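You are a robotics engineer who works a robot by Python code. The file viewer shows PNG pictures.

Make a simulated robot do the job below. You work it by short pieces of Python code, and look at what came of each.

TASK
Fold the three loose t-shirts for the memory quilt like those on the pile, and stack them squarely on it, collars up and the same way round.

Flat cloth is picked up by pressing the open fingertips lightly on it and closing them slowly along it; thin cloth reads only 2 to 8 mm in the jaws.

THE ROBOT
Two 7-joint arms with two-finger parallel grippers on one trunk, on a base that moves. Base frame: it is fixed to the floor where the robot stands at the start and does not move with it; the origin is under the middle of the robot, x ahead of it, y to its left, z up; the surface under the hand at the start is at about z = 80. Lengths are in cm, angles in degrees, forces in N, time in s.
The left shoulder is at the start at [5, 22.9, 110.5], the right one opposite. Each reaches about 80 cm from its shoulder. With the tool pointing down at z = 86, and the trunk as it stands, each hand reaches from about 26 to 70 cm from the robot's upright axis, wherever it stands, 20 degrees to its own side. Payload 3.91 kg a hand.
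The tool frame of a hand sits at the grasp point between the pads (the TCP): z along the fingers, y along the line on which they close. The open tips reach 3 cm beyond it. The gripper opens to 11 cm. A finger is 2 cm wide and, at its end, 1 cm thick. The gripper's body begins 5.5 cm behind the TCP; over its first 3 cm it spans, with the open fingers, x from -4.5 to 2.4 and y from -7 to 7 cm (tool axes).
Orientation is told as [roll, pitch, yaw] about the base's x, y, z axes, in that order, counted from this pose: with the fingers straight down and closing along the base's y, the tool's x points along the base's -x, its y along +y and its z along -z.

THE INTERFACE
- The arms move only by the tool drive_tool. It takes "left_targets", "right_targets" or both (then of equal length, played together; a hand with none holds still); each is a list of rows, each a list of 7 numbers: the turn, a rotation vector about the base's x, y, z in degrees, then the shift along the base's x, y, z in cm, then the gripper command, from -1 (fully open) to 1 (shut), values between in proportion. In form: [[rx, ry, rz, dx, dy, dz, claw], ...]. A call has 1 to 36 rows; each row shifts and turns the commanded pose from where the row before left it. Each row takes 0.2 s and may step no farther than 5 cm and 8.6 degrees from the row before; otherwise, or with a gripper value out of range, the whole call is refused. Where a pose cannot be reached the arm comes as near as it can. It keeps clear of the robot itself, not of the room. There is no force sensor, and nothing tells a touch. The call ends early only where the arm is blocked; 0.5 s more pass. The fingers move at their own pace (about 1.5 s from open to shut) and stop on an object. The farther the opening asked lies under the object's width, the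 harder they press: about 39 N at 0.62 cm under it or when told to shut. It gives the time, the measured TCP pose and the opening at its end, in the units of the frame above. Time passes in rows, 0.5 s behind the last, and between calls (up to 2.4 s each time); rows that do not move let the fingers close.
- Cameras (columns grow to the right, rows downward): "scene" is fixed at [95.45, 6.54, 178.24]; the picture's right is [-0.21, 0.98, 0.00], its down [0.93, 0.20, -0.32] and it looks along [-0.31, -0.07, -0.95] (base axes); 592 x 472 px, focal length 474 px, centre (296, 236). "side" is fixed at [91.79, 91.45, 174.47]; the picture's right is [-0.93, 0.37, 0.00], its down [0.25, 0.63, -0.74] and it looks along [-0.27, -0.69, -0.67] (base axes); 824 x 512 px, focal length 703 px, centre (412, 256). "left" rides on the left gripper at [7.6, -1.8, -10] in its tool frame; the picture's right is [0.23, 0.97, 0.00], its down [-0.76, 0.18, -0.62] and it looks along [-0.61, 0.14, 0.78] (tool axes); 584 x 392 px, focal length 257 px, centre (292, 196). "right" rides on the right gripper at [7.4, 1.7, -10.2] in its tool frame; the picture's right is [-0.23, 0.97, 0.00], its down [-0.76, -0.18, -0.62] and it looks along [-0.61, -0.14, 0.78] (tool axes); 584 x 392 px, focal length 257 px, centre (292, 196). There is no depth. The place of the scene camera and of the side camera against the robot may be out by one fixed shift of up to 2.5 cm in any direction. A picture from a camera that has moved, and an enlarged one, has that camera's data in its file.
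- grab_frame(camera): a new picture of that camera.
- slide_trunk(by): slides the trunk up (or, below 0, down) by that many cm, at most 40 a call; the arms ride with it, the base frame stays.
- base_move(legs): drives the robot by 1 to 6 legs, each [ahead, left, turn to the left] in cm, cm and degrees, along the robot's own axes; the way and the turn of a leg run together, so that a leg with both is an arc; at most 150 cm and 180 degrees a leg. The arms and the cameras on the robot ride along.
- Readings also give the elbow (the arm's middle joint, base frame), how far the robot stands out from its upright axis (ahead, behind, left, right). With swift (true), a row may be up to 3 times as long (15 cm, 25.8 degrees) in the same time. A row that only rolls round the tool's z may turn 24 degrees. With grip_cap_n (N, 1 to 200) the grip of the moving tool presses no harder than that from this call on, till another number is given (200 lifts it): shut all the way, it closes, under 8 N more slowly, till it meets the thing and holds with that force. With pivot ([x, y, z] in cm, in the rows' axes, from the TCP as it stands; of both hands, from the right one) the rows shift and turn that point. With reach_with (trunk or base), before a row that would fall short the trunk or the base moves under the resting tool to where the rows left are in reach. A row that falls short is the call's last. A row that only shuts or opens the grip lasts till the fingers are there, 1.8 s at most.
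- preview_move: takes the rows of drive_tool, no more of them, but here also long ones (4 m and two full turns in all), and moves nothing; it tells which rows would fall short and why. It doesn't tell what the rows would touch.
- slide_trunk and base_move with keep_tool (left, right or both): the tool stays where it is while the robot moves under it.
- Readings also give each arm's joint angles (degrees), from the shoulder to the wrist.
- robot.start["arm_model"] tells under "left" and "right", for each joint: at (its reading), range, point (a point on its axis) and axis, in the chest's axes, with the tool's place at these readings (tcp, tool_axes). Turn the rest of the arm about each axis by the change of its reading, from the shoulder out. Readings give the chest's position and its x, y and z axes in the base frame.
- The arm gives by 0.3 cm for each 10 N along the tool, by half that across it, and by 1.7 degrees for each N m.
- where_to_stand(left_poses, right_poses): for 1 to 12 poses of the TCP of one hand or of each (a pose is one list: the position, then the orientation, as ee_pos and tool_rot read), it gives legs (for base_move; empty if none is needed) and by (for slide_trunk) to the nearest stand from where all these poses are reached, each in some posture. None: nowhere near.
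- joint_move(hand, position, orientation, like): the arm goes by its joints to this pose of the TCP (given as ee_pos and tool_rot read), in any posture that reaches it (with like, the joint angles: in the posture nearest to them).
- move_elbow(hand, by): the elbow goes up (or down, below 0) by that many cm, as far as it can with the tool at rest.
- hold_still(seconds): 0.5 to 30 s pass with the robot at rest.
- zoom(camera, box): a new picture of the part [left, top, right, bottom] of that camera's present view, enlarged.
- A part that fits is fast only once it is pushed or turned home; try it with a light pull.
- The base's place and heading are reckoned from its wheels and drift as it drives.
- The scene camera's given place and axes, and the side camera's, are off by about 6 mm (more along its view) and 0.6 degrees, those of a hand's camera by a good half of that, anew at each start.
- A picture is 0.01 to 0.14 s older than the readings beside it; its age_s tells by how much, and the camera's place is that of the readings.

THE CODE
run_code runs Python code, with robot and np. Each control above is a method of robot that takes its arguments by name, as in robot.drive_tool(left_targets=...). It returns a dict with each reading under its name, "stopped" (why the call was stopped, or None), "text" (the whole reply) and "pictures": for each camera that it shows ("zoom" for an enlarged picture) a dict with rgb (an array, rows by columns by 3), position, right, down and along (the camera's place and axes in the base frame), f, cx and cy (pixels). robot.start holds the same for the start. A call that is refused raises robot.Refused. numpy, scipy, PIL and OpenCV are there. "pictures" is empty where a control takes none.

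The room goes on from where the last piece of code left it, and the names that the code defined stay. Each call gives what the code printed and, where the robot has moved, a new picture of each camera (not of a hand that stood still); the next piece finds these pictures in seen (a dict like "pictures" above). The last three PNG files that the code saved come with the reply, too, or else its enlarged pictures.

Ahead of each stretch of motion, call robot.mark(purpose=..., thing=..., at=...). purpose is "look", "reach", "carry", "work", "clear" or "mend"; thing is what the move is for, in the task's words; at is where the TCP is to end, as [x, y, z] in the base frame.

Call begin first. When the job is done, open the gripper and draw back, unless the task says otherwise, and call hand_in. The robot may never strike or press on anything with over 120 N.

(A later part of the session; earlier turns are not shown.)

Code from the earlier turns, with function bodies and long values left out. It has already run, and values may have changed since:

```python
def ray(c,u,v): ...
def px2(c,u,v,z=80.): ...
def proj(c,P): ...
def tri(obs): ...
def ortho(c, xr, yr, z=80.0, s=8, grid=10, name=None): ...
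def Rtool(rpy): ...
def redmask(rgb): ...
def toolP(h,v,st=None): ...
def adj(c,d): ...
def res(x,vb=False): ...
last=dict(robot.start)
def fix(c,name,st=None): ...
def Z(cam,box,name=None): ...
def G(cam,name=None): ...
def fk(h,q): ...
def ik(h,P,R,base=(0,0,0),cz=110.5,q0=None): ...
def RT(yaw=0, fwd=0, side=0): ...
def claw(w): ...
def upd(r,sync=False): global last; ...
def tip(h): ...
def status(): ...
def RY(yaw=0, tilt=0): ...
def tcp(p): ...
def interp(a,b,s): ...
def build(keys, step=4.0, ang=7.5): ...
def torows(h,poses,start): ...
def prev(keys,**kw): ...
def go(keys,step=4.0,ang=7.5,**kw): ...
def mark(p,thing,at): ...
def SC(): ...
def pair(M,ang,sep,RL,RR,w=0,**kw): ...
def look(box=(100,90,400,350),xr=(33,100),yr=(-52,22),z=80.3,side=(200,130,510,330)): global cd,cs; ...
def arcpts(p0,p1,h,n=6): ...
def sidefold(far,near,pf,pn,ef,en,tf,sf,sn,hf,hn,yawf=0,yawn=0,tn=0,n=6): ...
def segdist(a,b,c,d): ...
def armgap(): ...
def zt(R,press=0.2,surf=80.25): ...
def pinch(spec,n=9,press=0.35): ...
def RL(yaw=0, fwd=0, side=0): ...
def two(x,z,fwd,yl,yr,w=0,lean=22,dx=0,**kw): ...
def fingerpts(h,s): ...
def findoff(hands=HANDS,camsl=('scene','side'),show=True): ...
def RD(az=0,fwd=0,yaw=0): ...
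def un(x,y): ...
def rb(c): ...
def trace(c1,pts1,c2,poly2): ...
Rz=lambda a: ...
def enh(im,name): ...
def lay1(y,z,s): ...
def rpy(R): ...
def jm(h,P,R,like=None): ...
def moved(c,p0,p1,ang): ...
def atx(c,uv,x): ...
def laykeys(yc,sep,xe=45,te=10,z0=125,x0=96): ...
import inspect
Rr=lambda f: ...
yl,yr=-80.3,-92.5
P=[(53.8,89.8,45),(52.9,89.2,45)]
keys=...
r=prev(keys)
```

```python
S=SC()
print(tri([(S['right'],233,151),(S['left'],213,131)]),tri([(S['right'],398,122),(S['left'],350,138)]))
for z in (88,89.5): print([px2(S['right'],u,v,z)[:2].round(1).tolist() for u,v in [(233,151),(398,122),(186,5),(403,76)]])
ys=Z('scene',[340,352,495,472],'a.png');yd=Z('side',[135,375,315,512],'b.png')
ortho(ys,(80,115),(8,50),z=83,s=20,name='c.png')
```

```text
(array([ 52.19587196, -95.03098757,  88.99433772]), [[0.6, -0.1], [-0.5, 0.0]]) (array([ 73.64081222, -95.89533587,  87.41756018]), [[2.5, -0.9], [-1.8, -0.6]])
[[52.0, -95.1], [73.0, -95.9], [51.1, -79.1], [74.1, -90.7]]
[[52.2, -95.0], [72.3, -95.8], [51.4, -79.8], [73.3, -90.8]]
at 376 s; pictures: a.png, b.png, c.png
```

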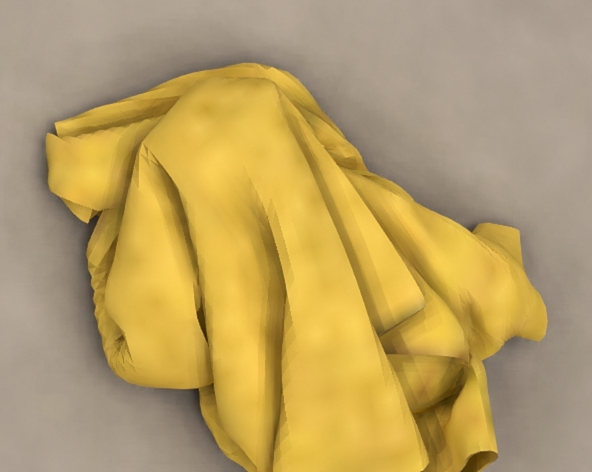

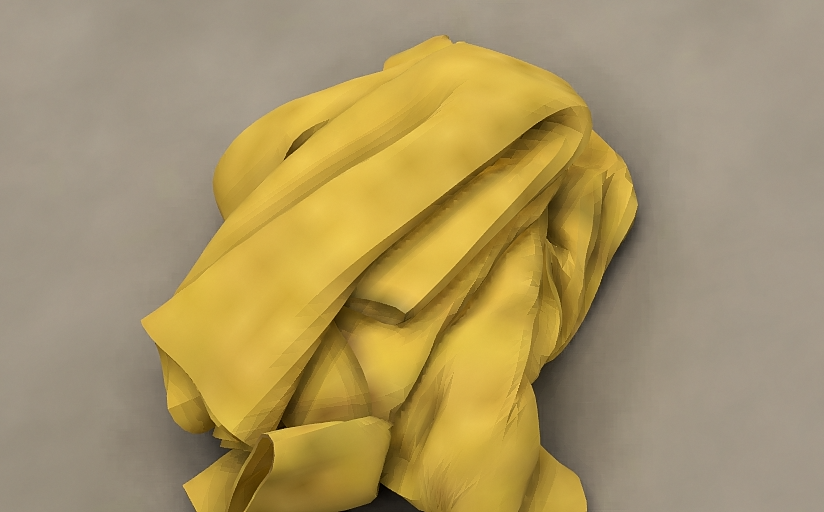

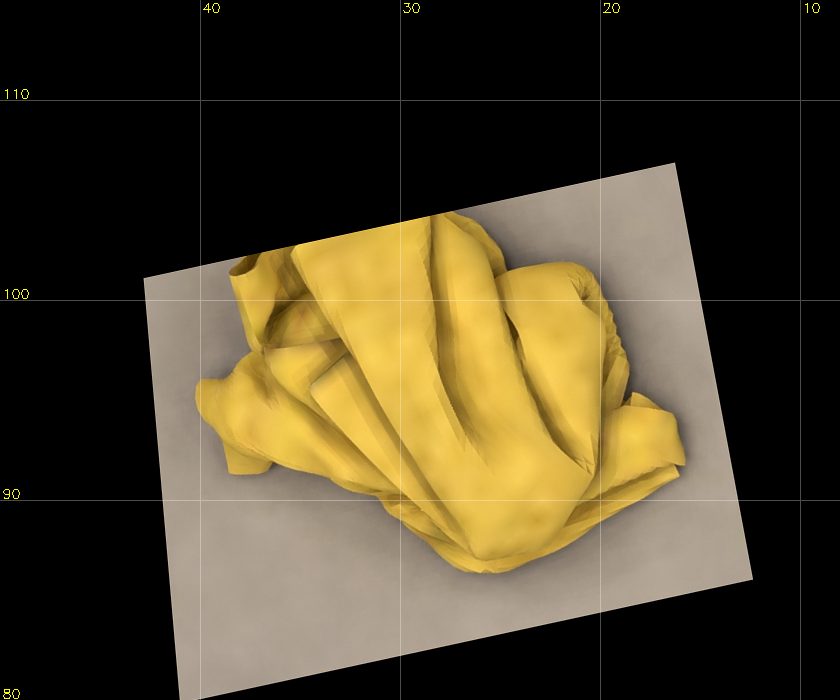

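```python
print(tri([(ys,425,310),(yd,405,312)]));print(tri([(ys,277,85),(yd,585,105)]));print(tri([(ys,143,143),(yd,455,42)]));print(tri([(ys,380,333),(yd,352,298)]));print(tri([(ys,470,358),(yd,390,422)]));print(tri([(ys,497,455),(yd,270,434)]))
for z in(84,85,86,87):print(z,px2(yd,141,322,z).round(1),px2(yd,245,445,z).round(1),px2(yd,175,292,z).round(1),px2(yd,340,305,z).round(1),px2(ys,375,335,z).round(1))
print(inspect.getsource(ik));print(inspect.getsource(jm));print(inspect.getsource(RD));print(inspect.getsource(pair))
print({k:last[k] for k in last if k not in('text',)})
```

```text
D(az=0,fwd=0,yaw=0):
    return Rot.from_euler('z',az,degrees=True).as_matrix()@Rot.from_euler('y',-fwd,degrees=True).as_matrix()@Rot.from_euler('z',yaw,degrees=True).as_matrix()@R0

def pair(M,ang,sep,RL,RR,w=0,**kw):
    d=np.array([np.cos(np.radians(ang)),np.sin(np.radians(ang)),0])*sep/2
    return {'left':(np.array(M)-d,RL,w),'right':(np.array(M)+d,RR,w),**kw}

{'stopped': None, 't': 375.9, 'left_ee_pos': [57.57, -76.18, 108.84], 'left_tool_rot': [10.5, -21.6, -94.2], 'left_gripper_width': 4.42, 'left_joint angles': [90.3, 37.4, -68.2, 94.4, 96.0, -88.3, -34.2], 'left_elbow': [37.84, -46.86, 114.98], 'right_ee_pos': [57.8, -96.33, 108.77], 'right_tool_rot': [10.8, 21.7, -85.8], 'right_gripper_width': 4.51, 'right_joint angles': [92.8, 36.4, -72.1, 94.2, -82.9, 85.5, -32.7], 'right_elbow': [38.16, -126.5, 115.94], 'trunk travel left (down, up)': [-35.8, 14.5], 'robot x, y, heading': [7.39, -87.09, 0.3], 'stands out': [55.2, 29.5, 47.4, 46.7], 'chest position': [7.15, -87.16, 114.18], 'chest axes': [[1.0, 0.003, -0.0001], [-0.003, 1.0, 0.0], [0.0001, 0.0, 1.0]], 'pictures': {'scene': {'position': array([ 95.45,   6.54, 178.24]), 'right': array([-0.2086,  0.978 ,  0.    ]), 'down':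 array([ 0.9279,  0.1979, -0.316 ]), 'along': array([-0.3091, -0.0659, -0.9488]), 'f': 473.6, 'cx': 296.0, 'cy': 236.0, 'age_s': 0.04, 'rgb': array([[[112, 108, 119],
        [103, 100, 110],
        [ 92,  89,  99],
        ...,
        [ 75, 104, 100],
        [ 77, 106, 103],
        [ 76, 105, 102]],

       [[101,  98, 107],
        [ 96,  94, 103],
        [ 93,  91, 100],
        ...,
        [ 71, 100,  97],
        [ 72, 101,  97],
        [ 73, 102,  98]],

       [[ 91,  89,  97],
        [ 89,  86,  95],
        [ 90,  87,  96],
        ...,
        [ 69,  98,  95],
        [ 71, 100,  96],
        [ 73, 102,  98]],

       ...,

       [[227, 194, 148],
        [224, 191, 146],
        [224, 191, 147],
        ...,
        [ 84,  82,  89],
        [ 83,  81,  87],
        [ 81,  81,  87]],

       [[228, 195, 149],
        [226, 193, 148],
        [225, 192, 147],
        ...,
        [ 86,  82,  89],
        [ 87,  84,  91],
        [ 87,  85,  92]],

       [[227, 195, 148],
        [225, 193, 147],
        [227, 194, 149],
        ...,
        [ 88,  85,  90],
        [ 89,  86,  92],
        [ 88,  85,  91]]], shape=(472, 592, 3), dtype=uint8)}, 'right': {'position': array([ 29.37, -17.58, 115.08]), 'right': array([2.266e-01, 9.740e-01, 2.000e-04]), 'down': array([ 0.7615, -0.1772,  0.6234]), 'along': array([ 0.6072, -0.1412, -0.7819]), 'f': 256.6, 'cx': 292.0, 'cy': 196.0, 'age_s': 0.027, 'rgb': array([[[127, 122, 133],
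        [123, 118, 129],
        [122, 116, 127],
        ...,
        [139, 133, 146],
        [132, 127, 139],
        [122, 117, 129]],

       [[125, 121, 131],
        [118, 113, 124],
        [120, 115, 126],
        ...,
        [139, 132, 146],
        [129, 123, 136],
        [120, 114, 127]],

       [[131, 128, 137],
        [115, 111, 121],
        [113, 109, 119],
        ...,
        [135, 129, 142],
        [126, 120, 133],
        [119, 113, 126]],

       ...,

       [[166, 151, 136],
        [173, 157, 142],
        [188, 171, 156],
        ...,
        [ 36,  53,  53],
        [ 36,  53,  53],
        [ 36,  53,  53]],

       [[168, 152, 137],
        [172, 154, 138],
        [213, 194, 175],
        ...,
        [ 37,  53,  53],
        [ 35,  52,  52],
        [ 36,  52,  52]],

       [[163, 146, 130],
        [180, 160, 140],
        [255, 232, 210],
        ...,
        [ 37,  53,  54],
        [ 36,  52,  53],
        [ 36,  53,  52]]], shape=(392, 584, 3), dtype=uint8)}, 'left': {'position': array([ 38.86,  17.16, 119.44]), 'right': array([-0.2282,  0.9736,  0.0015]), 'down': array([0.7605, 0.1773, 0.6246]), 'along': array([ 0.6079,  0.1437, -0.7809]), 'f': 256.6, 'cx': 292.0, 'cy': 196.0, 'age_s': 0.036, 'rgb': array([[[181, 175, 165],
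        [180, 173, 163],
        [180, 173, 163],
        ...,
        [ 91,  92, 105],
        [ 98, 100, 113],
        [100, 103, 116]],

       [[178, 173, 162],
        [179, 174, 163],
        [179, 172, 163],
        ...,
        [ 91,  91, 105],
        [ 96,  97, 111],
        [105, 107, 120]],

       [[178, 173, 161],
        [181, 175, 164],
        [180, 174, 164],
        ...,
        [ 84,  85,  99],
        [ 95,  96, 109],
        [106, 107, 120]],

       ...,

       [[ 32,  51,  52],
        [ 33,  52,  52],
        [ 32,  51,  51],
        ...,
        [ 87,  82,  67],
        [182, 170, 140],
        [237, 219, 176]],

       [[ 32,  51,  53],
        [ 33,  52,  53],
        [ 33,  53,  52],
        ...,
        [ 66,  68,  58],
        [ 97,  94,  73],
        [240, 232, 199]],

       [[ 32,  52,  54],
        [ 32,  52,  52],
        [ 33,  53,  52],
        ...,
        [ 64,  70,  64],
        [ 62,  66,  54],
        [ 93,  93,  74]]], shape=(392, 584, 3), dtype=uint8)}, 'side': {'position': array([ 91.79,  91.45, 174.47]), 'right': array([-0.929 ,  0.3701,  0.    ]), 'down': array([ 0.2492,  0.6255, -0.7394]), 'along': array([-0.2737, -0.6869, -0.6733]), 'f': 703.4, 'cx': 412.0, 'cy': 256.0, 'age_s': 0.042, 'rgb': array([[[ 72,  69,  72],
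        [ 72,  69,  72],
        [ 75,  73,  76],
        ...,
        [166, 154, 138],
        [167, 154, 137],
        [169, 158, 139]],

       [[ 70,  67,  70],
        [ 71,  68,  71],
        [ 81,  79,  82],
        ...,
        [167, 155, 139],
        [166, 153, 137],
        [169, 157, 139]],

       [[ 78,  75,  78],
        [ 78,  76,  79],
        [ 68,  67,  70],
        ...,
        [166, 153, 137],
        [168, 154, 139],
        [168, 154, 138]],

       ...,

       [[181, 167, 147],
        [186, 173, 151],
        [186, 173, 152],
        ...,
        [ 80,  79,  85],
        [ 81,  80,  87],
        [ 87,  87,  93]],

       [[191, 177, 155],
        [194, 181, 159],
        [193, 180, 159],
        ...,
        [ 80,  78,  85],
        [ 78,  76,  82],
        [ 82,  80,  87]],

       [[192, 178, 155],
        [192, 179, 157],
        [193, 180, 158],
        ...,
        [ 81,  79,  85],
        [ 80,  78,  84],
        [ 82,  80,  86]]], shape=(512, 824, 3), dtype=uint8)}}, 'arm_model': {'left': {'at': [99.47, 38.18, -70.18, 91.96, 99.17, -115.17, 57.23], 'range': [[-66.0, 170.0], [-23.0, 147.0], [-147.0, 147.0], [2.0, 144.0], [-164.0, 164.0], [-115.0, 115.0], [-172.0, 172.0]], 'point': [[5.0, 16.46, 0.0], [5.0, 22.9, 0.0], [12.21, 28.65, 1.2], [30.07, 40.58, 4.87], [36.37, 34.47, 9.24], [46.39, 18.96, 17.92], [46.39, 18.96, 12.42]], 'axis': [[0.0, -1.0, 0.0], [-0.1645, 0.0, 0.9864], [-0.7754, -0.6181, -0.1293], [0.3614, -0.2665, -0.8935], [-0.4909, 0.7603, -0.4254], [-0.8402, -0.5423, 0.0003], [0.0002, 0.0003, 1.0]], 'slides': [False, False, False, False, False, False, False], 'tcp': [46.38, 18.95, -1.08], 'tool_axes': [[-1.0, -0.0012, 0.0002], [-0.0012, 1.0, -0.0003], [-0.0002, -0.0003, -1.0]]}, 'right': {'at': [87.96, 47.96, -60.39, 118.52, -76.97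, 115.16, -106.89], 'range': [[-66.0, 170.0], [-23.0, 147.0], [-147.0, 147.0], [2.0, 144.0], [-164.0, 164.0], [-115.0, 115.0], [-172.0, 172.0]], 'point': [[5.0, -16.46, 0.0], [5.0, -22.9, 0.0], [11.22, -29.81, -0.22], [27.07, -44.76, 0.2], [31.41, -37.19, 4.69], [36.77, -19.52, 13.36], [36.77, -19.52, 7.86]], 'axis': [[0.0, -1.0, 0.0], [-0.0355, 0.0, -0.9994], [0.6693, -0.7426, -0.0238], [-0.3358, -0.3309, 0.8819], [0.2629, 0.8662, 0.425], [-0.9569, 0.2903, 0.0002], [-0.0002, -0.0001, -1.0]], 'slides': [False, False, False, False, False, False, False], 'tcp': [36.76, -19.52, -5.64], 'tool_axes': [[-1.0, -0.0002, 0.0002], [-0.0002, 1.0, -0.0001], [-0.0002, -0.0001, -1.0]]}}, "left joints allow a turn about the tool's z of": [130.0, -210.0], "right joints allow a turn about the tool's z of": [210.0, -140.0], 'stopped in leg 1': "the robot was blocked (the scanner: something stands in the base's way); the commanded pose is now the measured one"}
at 376 s; pictures: none, as the robot has not moved
```

```python
last.pop('pictures',None);last.pop('stopped in leg 1',None)
for a,b in [((425,310),(405,312)),((277,85),(585,105)),((143,143),(455,42)),((380,333),(352,298)),((470,358),(390,422)),((497,455),(270,434))]:
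    P,e=tri([(ys,*a),(yd,*b)]);print(P.round(1),e)
for z in(84,85,86,87):print(z,px2(yd,141,322,z).round(1),px2(yd,245,445,z).round(1),px2(yd,175,292,z).round(1),px2(yd,340,305,z).round(1),px2(ys,375,335,z).round(1))
```

```text
[95.7 33.2 87.5] [[0.1, -2.6], [-2.7, 1.0]]
[87.3 25.7 86.1] [[0.2, -1.9], [-1.8, 0.7]]
[91.4 20.  85.3] [[-0.1, 1.2], [1.6, -0.6]]
[97.2 31.5 87. ] [[-0.1, 1.4], [1.9, -0.7]]
[97.2 36.  85.4] [[0.2, -4.5], [-5.0, 1.8]]
[100.9  36.7  88.2] [[0.0, -2.0], [-2.0, 0.7]]
84 [105.1  27.5  84. ] [102.2  34.1  84. ] [103.8  26.7  84. ] [98.  29.6 84. ] [97.4 32.1 84. ]
85 [105.   28.3  85. ] [102.1  34.8  85. ] [103.6  27.4  85. ] [97.9 30.3 85. ] [97.4 31.8 85. ]
86 [104.8  29.   86. ] [102.   35.4  86. ] [103.5  28.1  86. ] [97.8 31.  86. ] [97.3 31.6 86. ]
87 [104.6  29.7  87. ] [101.8  36.   87. ] [103.3  28.9  87. ] [97.8 31.7 87. ] [97.3 31.3 87. ]
at 376 s; pictures: none, as the robot has not moved
```

```python
for cz in (114,110,106):
    for tl in (45,55,65):
        R=RD(3,tl,0);P=np.array([102,31.5,85.8]);T=P-3*R[:,2]
        q,e,el=ik('left',T,R,base=(20.6,7,0),cz=cz,q0=[85,10,-80,25,80,-40,0])
        print(cz,tl,q.round(0),round(e,2),el.round(0))
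```

```text
114 45 [ 78.   4. -84.   8.  76. -33.  11.] 0.93 [ 56.  30. 108.]
114 55 [ 74.  13. -87.  25.  54. -25.  37.] 0.0 [ 55.  35. 106.]
114 65 [ 64.  15. -63.  33.  13. -22.  53.] 0.01 [ 53.  36. 102.]
110 45 [ 81.   4. -84.   8.  76. -37.  10.] 0.31 [ 56.  30. 106.]
110 55 [ 77.  17. -85.  34.  50. -31.  40.] 0.0 [ 55.  37. 104.]
110 65 [ 67.  19. -66.  42.  18. -28.  51.] 0.0 [53. 38. 99.]
106 45 [ 85.   7. -85.  13.  75. -42.  13.] 0.0 [ 57.  32. 104.]
106 55 [ 81.  20. -85.  39.  51. -36.  39.] 0.0 [ 55.  38. 101.]
106 65 [ 71.  22. -69.  47.  23. -33.  50.] 0.0 [54. 40. 97.]
at 376 s; pictures: none, as the robot has not moved
```

```python
mark('reach','yellow t-shirt',(100,31,88))
r=robot.base_move(legs=[[14.6,91,0]]);upd(r,True);status()
print(findoff())
```

```text
left tip [ 72.78  13.74 106.2 ] cmd [ 72.78  13.74 106.2 ] rot [10.5, -21.6, -94.3] w 4.42 q [90.3, 37.5, -68.2, 94.5, 96.0, -88.3, -34.2] elbow [52.66, 44.4, 115.11]
right tip [ 72.93  -4.43 105.99] cmd [ 72.93  -4.43 105.99] rot [10.7, 21.7, -85.8] w 4.51 q [92.8, 36.5, -72.0, 94.2, -82.9, 85.5, -32.8] elbow [52.99, -35.72, 115.89]
t 384.1 base [21.94, 3.85, 0.1] chest [21.81, 3.93, 114.19]
[ 1.2 -0.7  0. ]
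at 384 s; pictures: scene, right, left, side, off.png
```

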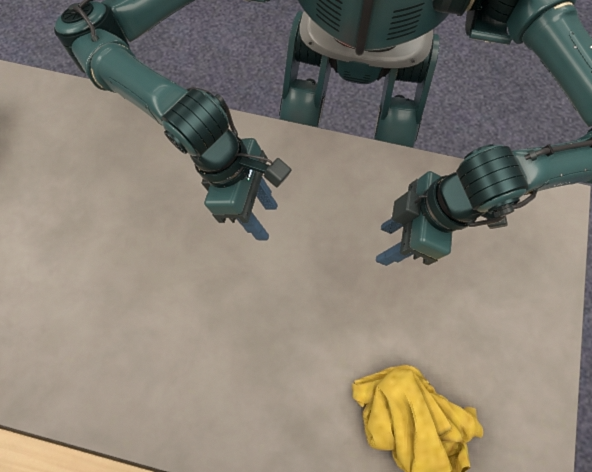

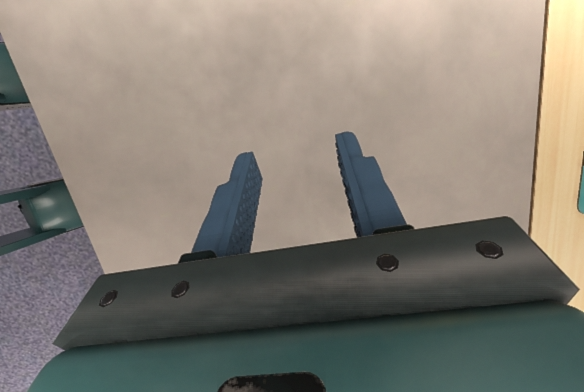

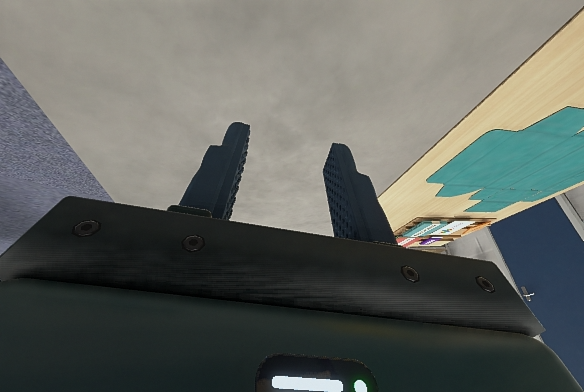

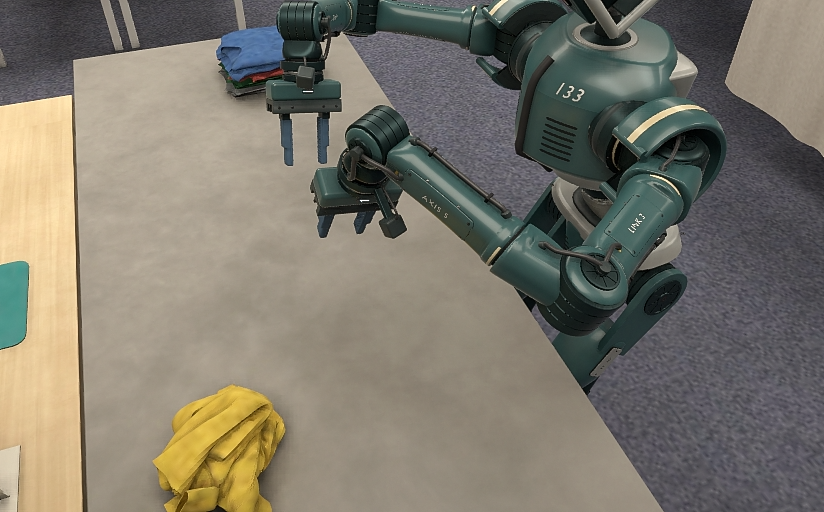

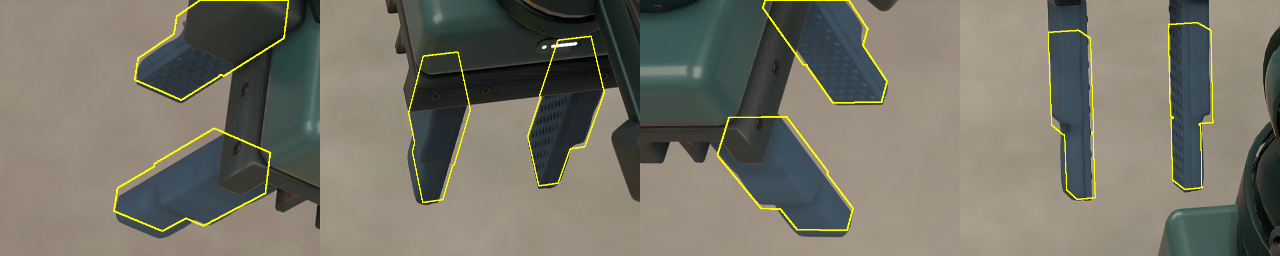

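```python
OFF=np.array([1.0,-0.7,0])
Ry=RD(5,52,0)
keys=[{'left':((86,26,100),RD(0,35,-35),5.5),'right':((66,-14,106),RL(-70,20,20),4.5)},{'left':((99.5,30.6,91.5),Ry,5.5),'right':((62,-22,106),RL(-60,30,20),4.5)}]
r=prev(keys+[{'left':((102.7,30.9,85.8),Ry,5.5)}])
if 'every row' in r['text']:
    go(keys);status()
    c=Z('left',[130,20,450,235],'a.png');yd=Z('side',[135,345,360,512],'b.png')
```

```text
16 rows: every row is in reach
left tip [99.47 30.46 91.59] cmd [99.5 30.6 91.5] rot [0.3, -51.8, 4.7] w 5.54 q [72.7, 27.8, -71.0, 54.9, 39.2, -46.7, 42.5] elbow [54.04, 39.75, 105.89]
right tip [ 61.87 -21.95 106.02] cmd [ 62. -22. 106.] rot [35.9, 0.5, -54.4] w 4.51 q [84.7, 85.3, -61.2, 131.6, -81.8, 72.7, -76.6] elbow [31.23, -49.64, 114.36]
t 388.0 base [21.94, 3.86, 0.1] chest [22.03, 3.99, 113.73]
at 388 s; pictures: scene, right, left, side, a.png, b.png
```

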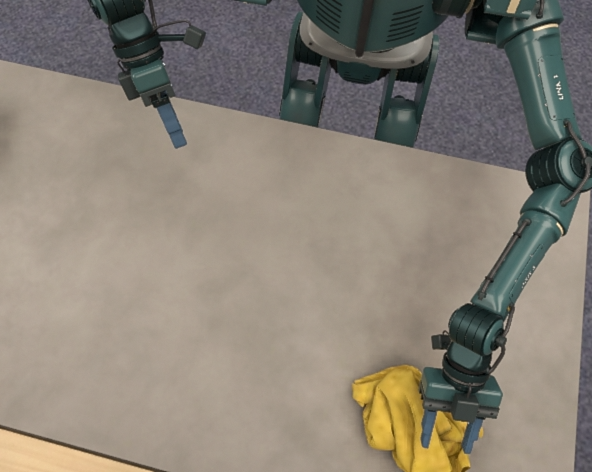

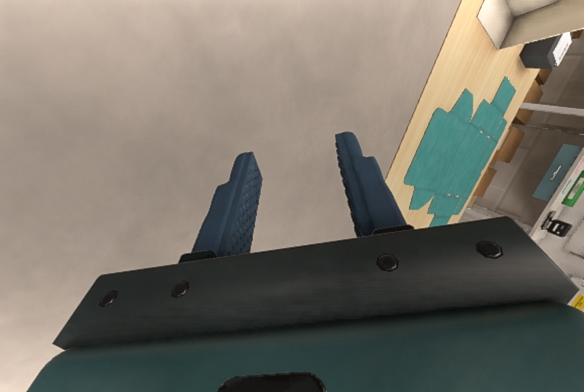

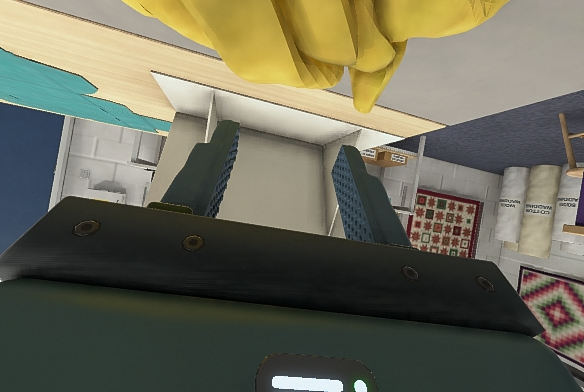

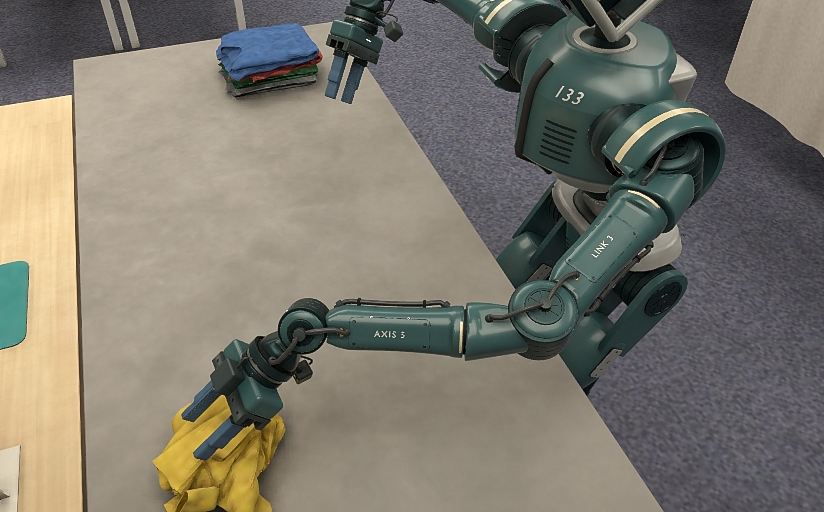

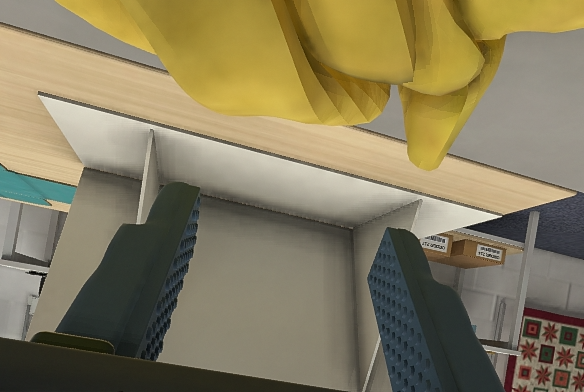

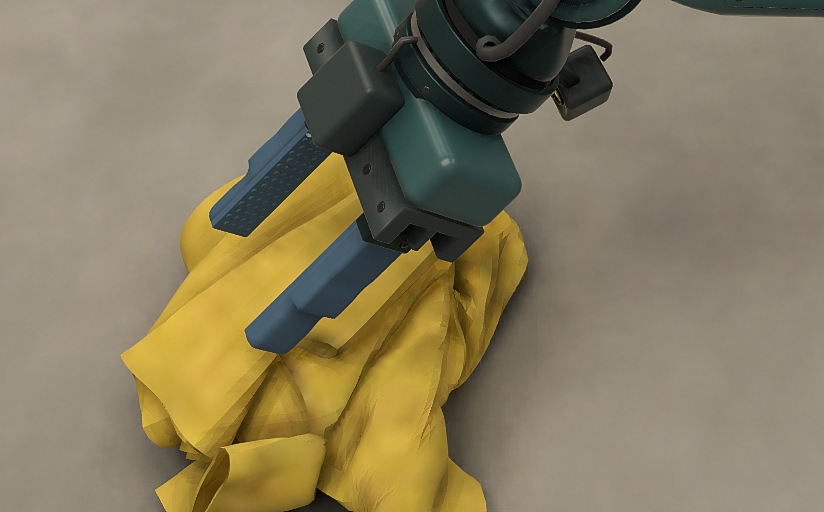

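```python
go([{'left':((102.7,30.9,85.9),Ry,5.5),'n':3},{'left':((102.7,30.9,85.9),Ry,0),'n':8},{'left':(None,None,0),'n':1}])
status()
if last['left_gripper_width']>0.15:
    mark('work','yellow t-shirt',(70,12,140))
    go([{'left':((97,29,98),RD(3,52,0),0)},{'left':((90,25,112),RD(0,55,0),0)}]);status()
    yd=Z('side',[100,290,400,512],'b.png')
```

```text
left tip [102.72  30.73  86.05] cmd [102.7  30.9  85.9] rot [0.3, -51.9, 4.6] w 0.35 q [71.9, 14.4, -69.5, 26.2, 45.3, -32.4, 29.0] elbow [56.0, 32.73, 104.85]
right tip [ 61.87 -21.95 106.02] cmd [ 62. -22. 106.] rot [35.9, 0.5, -54.4] w 4.51 q [84.8, 85.3, -61.2, 131.6, -81.8, 72.7, -76.6] elbow [31.23, -49.64, 114.36]
t 397.3 base [21.94, 3.86, 0.1] chest [22.03, 3.99, 113.73]
left tip [ 89.91  24.99 112.08] cmd [ 90.  25. 112.] rot [0.5, -54.5, -0.3] w 0.35 q [88.2, 38.3, -66.3, 88.5, 47.7, -74.5, 46.5] elbow [52.27, 44.77, 113.37]
right tip [ 61.87 -21.94 106.01] cmd [ 62. -22. 106.] rot [35.8, 0.5, -54.4] w 4.51 q [85.1, 85.0, -60.9, 131.4, -81.4, 73.3, -76.5] elbow [31.18, -49.51, 113.55]
t 399.6 base [21.94, 3.86, 0.1] chest [21.93, 3.93, 113.35]
at 400 s; pictures: scene, left, side, b.png
```

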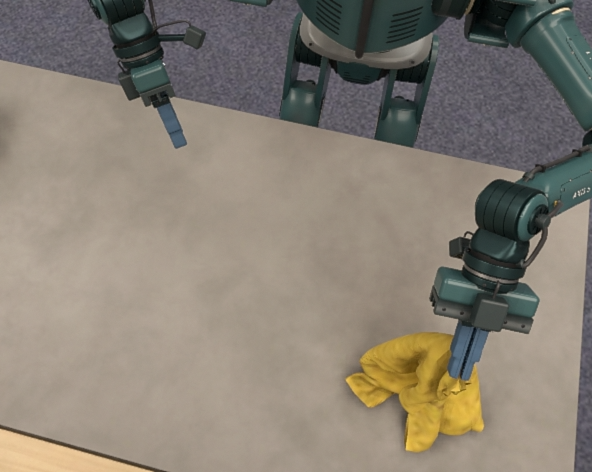

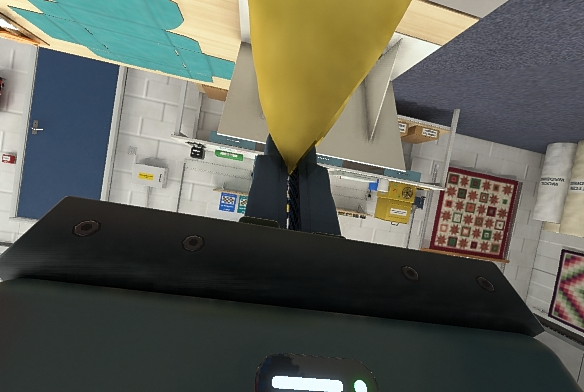

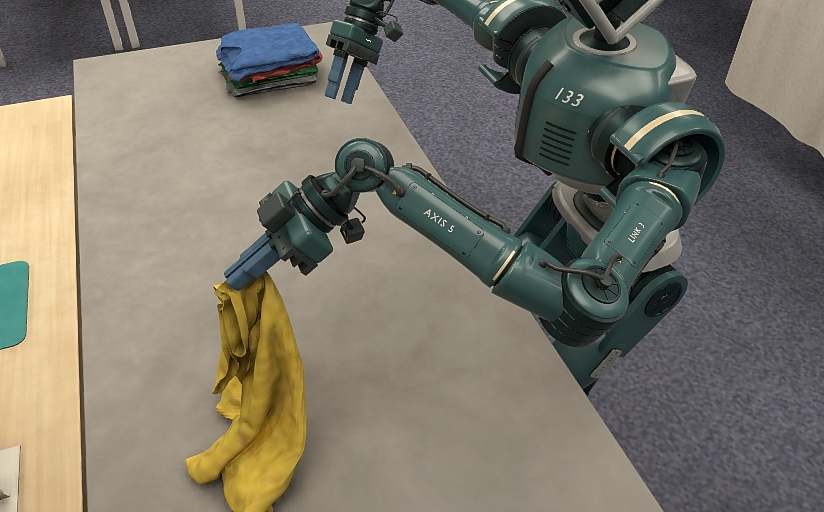

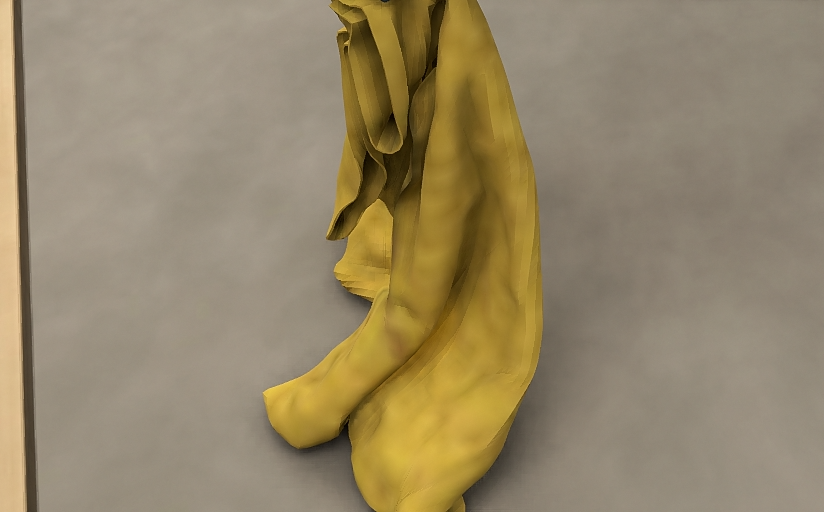

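```python
r=robot.slide_trunk(by=11.5);upd(r,True)
keys=[{'left':((80,17,133),RD(-8,62,0),0),'right':((60,-24,112),RL(-50,35,20),4.5)},{'left':((73,10,140),RD(-15,68,0),0),'right':((58,-26,108),RD(45,55,-20),4.5)}]
r=prev(keys)
if 'every row' in r['text']:
    go(keys);status()
    yd=Z('side',[200,20,480,400],'b.png');ys=Z('scene',[250,130,470,330],'a.png')
```

```text
13 rows: right hand would fall short: row 12, 13 (row 12: joint 7 at its end (1 is at the shoulder); short by 0.5 cm and 6.0 degrees; another posture of the arm reaches the last pose; with reach_with the robot looks for a place from which the rows are in reach)
at 403 s; pictures: scene, right, left, side
```

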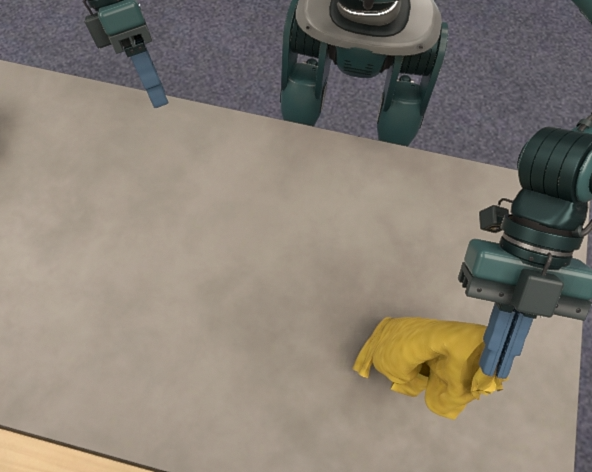

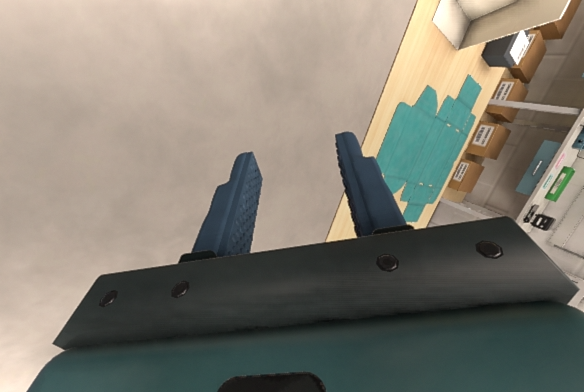

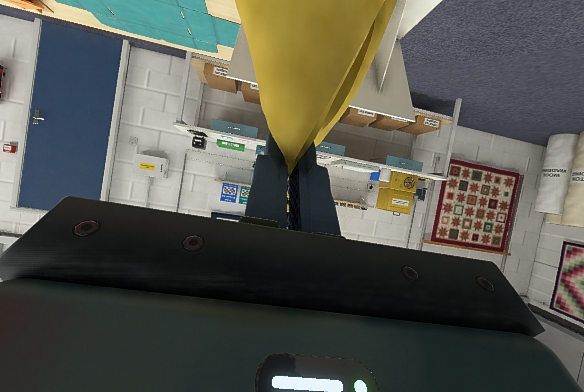

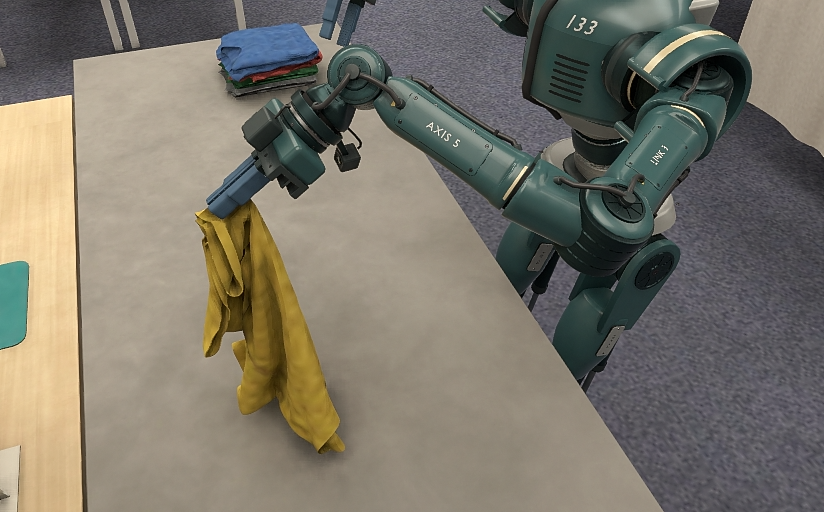

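```python
keys=[{'left':((81,18,133),RD(-8,62,0),0),'right':((61,-23,114),RD(35,55,-110),4.5)},{'left':((74,11,141),RD(-15,68,0),0),'right':((60,-22,108),RD(55,80,-140),4.5)}]
r=prev(keys)
if 'every row' in r['text']:
    go(keys);status()
    yd=Z('side',[190,20,470,400],'b.png');ys=Z('scene',[250,130,470,330],'a.png')
```

```text
10 rows: every row is in reach
left tip [ 73.96  11.07 141.  ] cmd [ 74.  11. 141.] rot [-0.4, -68.3, -14.2] w 0.35 q [104.4, 31.2, -57.3, 110.6, 54.9, -90.2, 56.5] elbow [53.28, 41.31, 132.74]
right tip [ 60.14 -21.96 108.1 ] cmd [ 60. -22. 108.] rot [74.2, 49.0, -47.2] w 4.51 q [107.0, 105.8, -131.5, 124.5, -9.5, 31.4, -147.0] elbow [21.01, -49.4, 121.47]
t 408.1 base [21.94, 3.86, 0.1] chest [21.95, 3.91, 124.93]
at 409 s; pictures: scene, right, left, side, b.png, a.png
```

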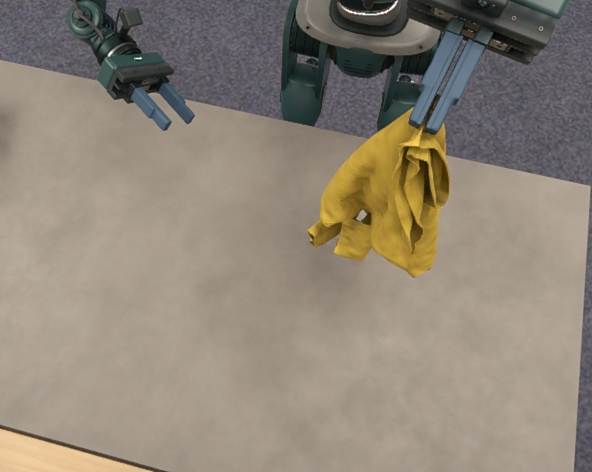

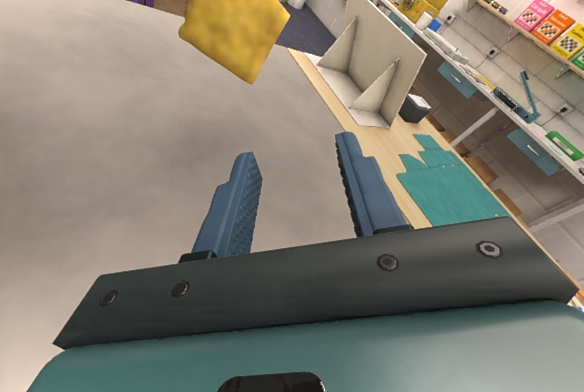

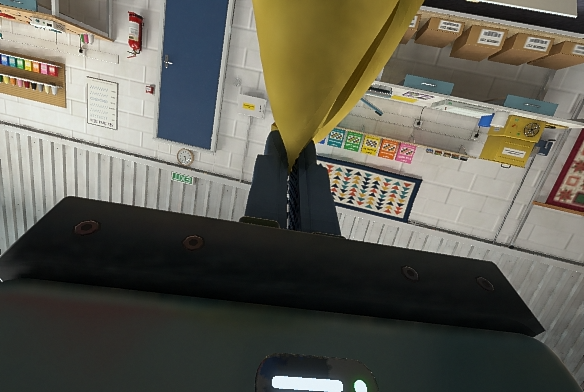

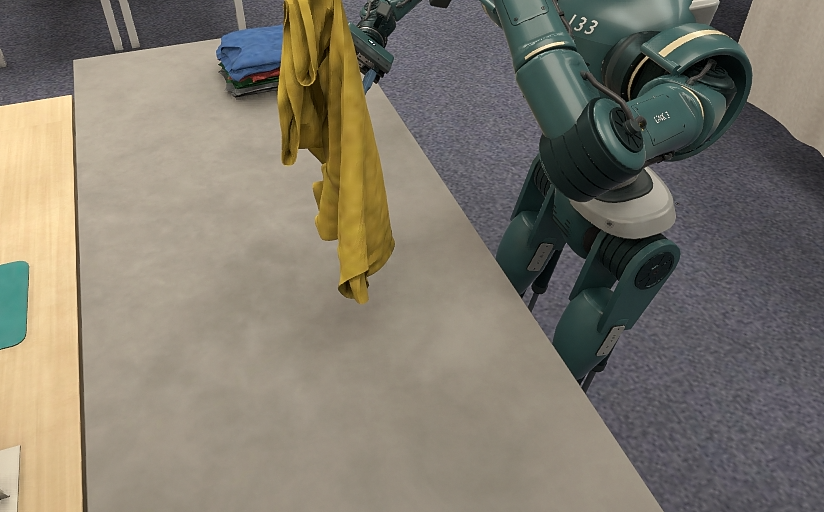

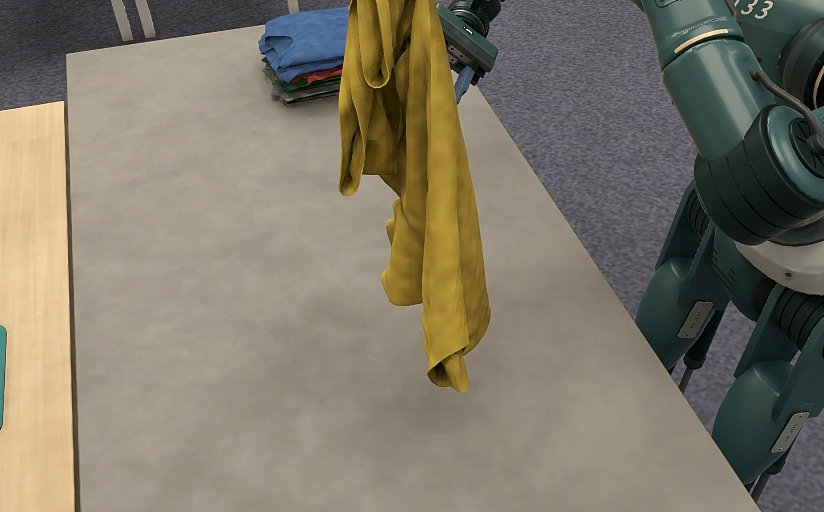

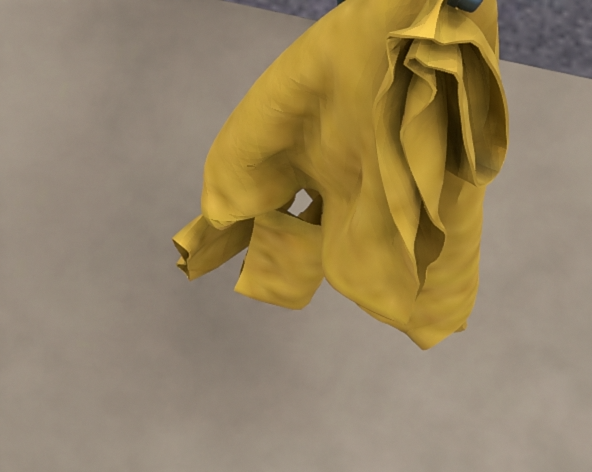

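```python
ys=Z('scene',[295,175,415,285],'a.png');yd=Z('side',[270,140,430,315],'b.png');yr_=Z('right',[150,0,330,110],'c.png')
```

```text
at 412 s; pictures: a.png, b.png, c.png
```

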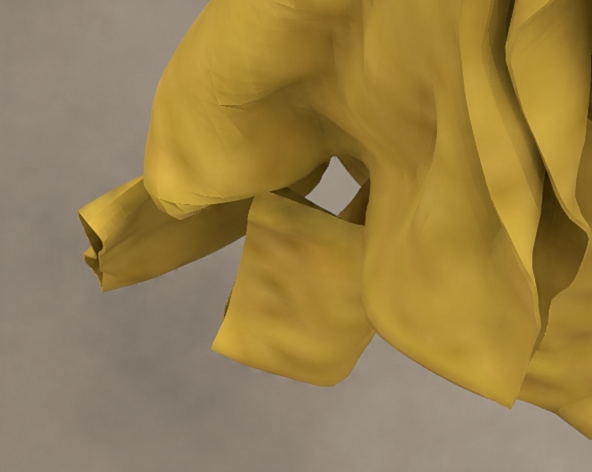

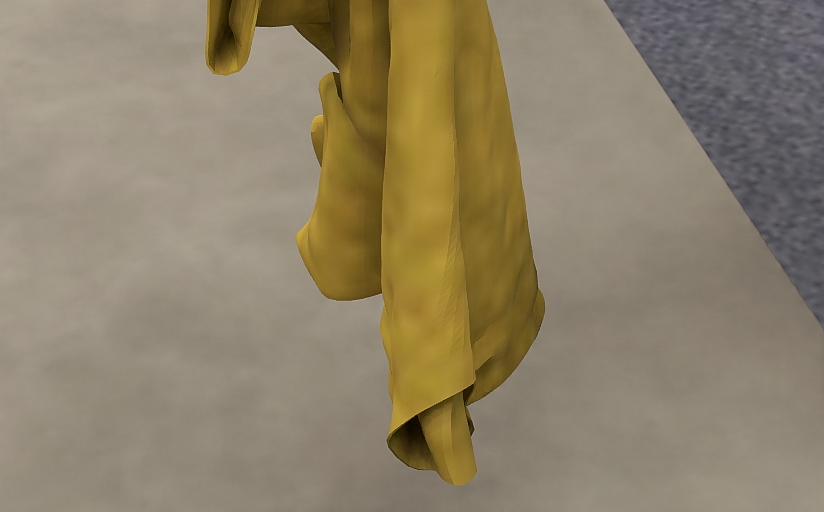

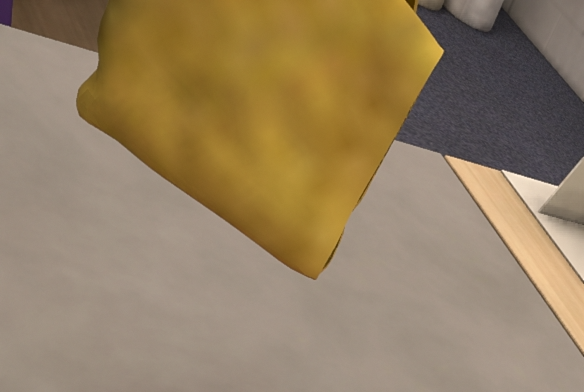

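```python
def epi(c1,u,v,c2,zs=(85,90,95,100,105,110,115,120)):
    return [(z,px2(c1,u,v,z)[:2].round(1).tolist(),np.round(proj(c2,px2(c1,u,v,z))).astype(int).tolist()) for z in zs]
yrw=dict(yr_);yrw['position']=np.array(yr_['position'])-OFF
for n,(u,v) in {'A1':(79,212),'A2':(102,291),'B1':(212,349),'B2':(335,386),'B3':(257,196),'C':(178,218),'D':(590,438)}.items():
    print(n,epi(ys,u,v,yd));print('   r',[e[2] for e in epi(ys,u,v,yrw)])
```

```text
A1 [(85, [63.8, 0.8], [460, 357]), (90, [65.5, 1.1], [431, 307]), (95, [67.2, 1.4], [401, 254]), (100, [69.0, 1.7], [368, 197]), (105, [70.7, 2.0], [333, 136]), (110, [72.4, 2.3], [295, 70]), (115, [74.1, 2.6], [255, -1]), (120, [75.8, 2.9], [211, -78])]
   r [[148, 485], [202, 406], [263, 318], [332, 218], [411, 105], [501, -26], [606, -178], [729, -357]]
A2 [(85, [67.4, 2.6], [415, 390]), (90, [68.9, 2.8], [387, 339]), (95, [70.4, 3.0], [357, 284]), (100, [71.9, 3.2], [325, 225]), (105, [73.5, 3.4], [291, 162]), (110, [75.0, 3.6], [254, 94]), (115, [76.5, 3.8], [215, 22]), (120, [78.0, 4.0], [172, -57])]
   r [[205, 458], [255, 385], [312, 302], [377, 209], [450, 103], [535, -20], [633, -162], [749, -329]]
B1 [(85, [69.0, 8.1], [417, 458]), (90, [70.5, 8.0], [388, 403]), (95, [71.9, 7.9], [357, 344]), (100, [73.3, 7.8], [324, 282]), (105, [74.7, 7.7], [289, 215]), (110, [76.2, 7.6], [251, 143]), (115, [77.6, 7.5], [211, 66]), (120, [79.0, 7.4], [167, -17])]
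   r [[202, 388], [249, 320], [303, 243], [363, 156], [432, 56], [511, -58], [602, -191], [710, -347]]
B2 [(85, [69.6, 13.9], [440, 528]), (90, [71.0, 13.5], [409, 469]), (95, [72.4, 13.1], [377, 407]), (100, [73.8, 12.6], [342, 340]), (105, [75.2, 12.2], [305, 269]), (110, [76.6, 11.8], [266, 193]), (115, [78.0, 11.4], [224, 112]), (120, [79.4, 10.9], [178, 25])]
   r [[180, 322], [225, 257], [275, 184], [333, 101], [398, 7], [473, -101], [560, -227], [663, -376]]
B3 [(85, [61.3, 8.8], [543, 431]), (90, [63.1, 8.6], [512, 377]), (95, [65.0, 8.5], [478, 320]), (100, [66.8, 8.3], [442, 259]), (105, [68.7, 8.2], [403, 194]), (110, [70.6, 8.1], [361, 124]), (115, [72.4, 7.9], [317, 49]), (120, [74.3, 7.8], [268, -33])]
   r [[53, 372], [106, 296], [165, 211], [231, 115], [307, 6], [395, -120], [496, -267], [616, -439]]
C [(85, [63.1, 5.4], [495, 402]), (90, [64.9, 5.4], [465, 350]), (95, [66.6, 5.4], [433, 294]), (100, [68.4, 5.5], [399, 235]), (105, [70.1, 5.5], [362, 171]), (110, [71.9, 5.6], [322, 103]), (115, [73.7, 5.6], [280, 29]), (120, [75.4, 5.7], [234, -50])]
   r [[108, 420], [161, 344], [220, 258], [287, 162], [363, 51], [451, -75], [553, -222], [672, -395]]
D [(85, [69.5, 25.6], [510, 679]), (90, [70.9, 24.5], [476, 612]), (95, [72.3, 23.4], [439, 541]), (100, [73.7, 22.4], [400, 466]), (105, [75.1, 21.3], [359, 385]), (110, [76.5, 20.2], [315, 300]), (115, [77.9, 19.1], [268, 209]), (120, [79.3, 18.1], [217, 112])]
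   r [[124, 204], [166, 144], [212, 77], [265, 2], [325, -85], [394, -184], [474, -300], [569, -436]]
at 412 s; pictures: none, as the robot has not moved
```

```python
yn=Z('side',[325,250,405,310]);enh(yn['rgb'],'a.png');yn2=Z('scene',[380,225,455,285]);enh(yn2['rgb'],'b.png')
```

```text
at 414 s; pictures: a.png, b.png
```

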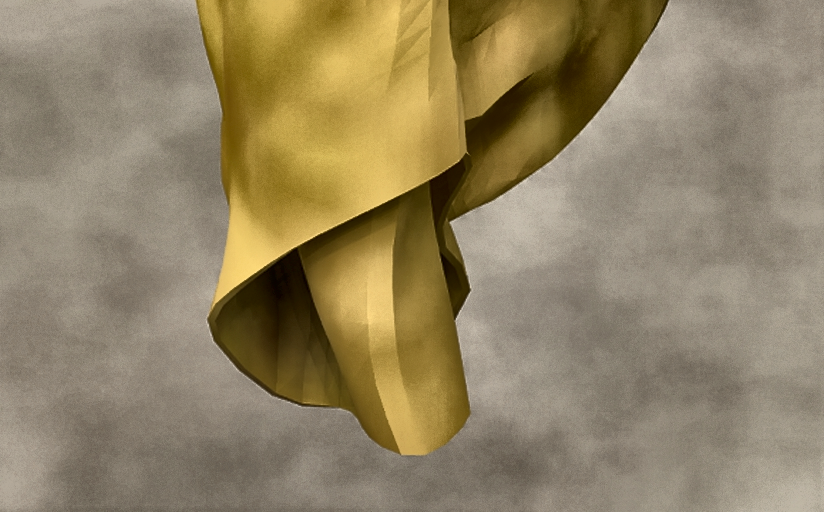

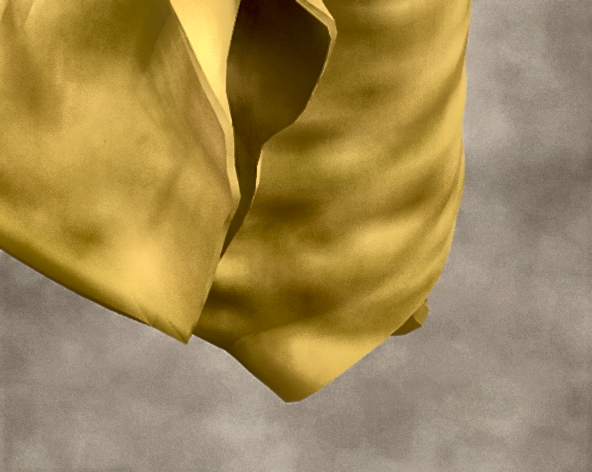

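```python
B=(21.94,3.86,0);cz=124.9
def ikt(h,P,R,q0): 
    q,e,el=ik(h,np.array(P,float)-3*R[:,2],R,base=B,cz=cz,q0=q0);return q.round(0),round(e,2),el.round(0)
for az,P in ((-60,(78,2,151)),(-75,(75,3,151)),(-85,(72,4,151))):
    print('L',az,ikt('left',P,RD(az,72,0),last['left_joint angles']))
    n=az+105
    G_=np.array(P)+[2,-0.5,-39]
    for q0 in ([70,40,-70,90,-100,-50,-140],[70,40,-70,90,60,50,60],[70,40,-100,90,-140,-50,-120]):
        print('  R cam below',n,ikt('right',G_,RD(n,130,0),q0))
    print('  R cam top',ikt('right',G_,RD(n,130,180),[70,40,-70,90,-100,-50,0]))
```

```text
L -60 (array([102.,  13., -36.,  68.,  84., -75.,  -3.]), np.float64(0.0), array([ 56.,  33., 133.]))
  R cam below 45 (array([  33.,   21.,  -51.,   78., -148.,  -43., -172.]), np.float64(0.0), array([ 44., -29., 101.]))
  R cam below 45 (array([ 43.,  26., -68.,  78.,  52.,  50.,  -3.]), np.float64(0.0), array([ 47., -31., 104.]))
  R cam below 45 (array([  33.,   21.,  -51.,   78., -148.,  -43., -172.]), np.float64(0.0), array([ 44., -29., 101.]))
  R cam top (array([  53.,   28.,  -85.,   78., -113.,  -59.,   -9.]), np.float64(0.0), array([ 50., -32., 108.]))
L -75 (array([100.,  11., -27.,  63.,  93., -84., -16.]), np.float64(0.0), array([ 57.,  32., 132.]))
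  R cam below 30 (array([  19.,   11.,  -35.,   87., -164.,  -33., -172.]), np.float64(3.11), array([ 38., -24.,  96.]))
  R cam below 30 (array([ 31.,  21., -58.,  89.,  60.,  46., -31.]), np.float64(0.0), array([ 43., -29., 100.]))
  R cam below 30 (array([  19.,   11.,  -35.,   87., -164.,  -33., -172.]), np.float64(3.11), array([ 38., -24.,  96.]))
  R cam top (array([  45.,   26.,  -79.,   88., -102.,  -59.,  -38.]), np.float64(0.0), array([ 47., -31., 105.]))
L -85 (array([ 99.,  10., -22.,  62.,  98., -91., -21.]), np.float64(0.0), array([ 57.,  31., 132.]))
  R cam below 20 (array([  14.,   11.,  -33.,   93., -164.,  -31., -172.]), np.float64(7.27), array([ 36., -24.,  96.]))
  R cam below 20 (array([ 24.,  17., -57.,  94.,  65.,  48., -50.]), np.float64(0.0), array([ 40., -26.,  98.]))
  R cam below 20 (array([  14.,   11.,  -33.,   93., -164.,  -31., -172.]), np.float64(7.27), array([ 36., -24.,  96.]))
  R cam top (array([ 40.,  23., -78.,  94., -97., -64., -56.]), np.float64(0.0), array([ 46., -29., 103.]))
at 414 s; pictures: none, as the robot has not moved
```

```python
mark('reach','yellow t-shirt',(67,-12,101))
keys=[{'left':((75.5,8,145),RD(-30,70,0),0),'right':((63,-20,106),RD(52,92,-215),4.5)},
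{'left':((77,5,149),RD(-46,71,0),0),'right':((66,-16,104),RD(48,104,-290),4.5)},
{'left':((78,2,151),RD(-60,72,0),0),'right':((68.5,-11,102),RD(45,115,-360),4.5)}]
r=prev(keys)
if 'every row' in r['text']:
    go(keys);status()
    ys=Z('scene',[215,170,385,320],'a.png');yd=Z('side',[210,20,400,260],'b.png')
```

```text
32 rows: every row is in reach
left tip [ 77.98   1.85 151.05] cmd [ 78.   2. 151.] rot [-0.5, -72.4, -59.5] w 0.28 q [104.9, 16.1, -42.9, 68.3, 89.2, -70.3, -2.4] elbow [55.46, 34.16, 134.16]
right tip [ 68.49 -11.08 101.99] cmd [ 68.5 -11.  102. ] rot [179.2, -64.5, -134.5] w 4.51 q [64.2, 52.4, -122.4, 98.8, 76.4, 74.5, -14.8] elbow [44.63, -42.59, 114.95]
t 421.2 base [21.94, 3.86, 0.1] chest [21.75, 3.84, 124.79]
at 421 s; pictures: scene, right, left, side, a.png, b.png
```

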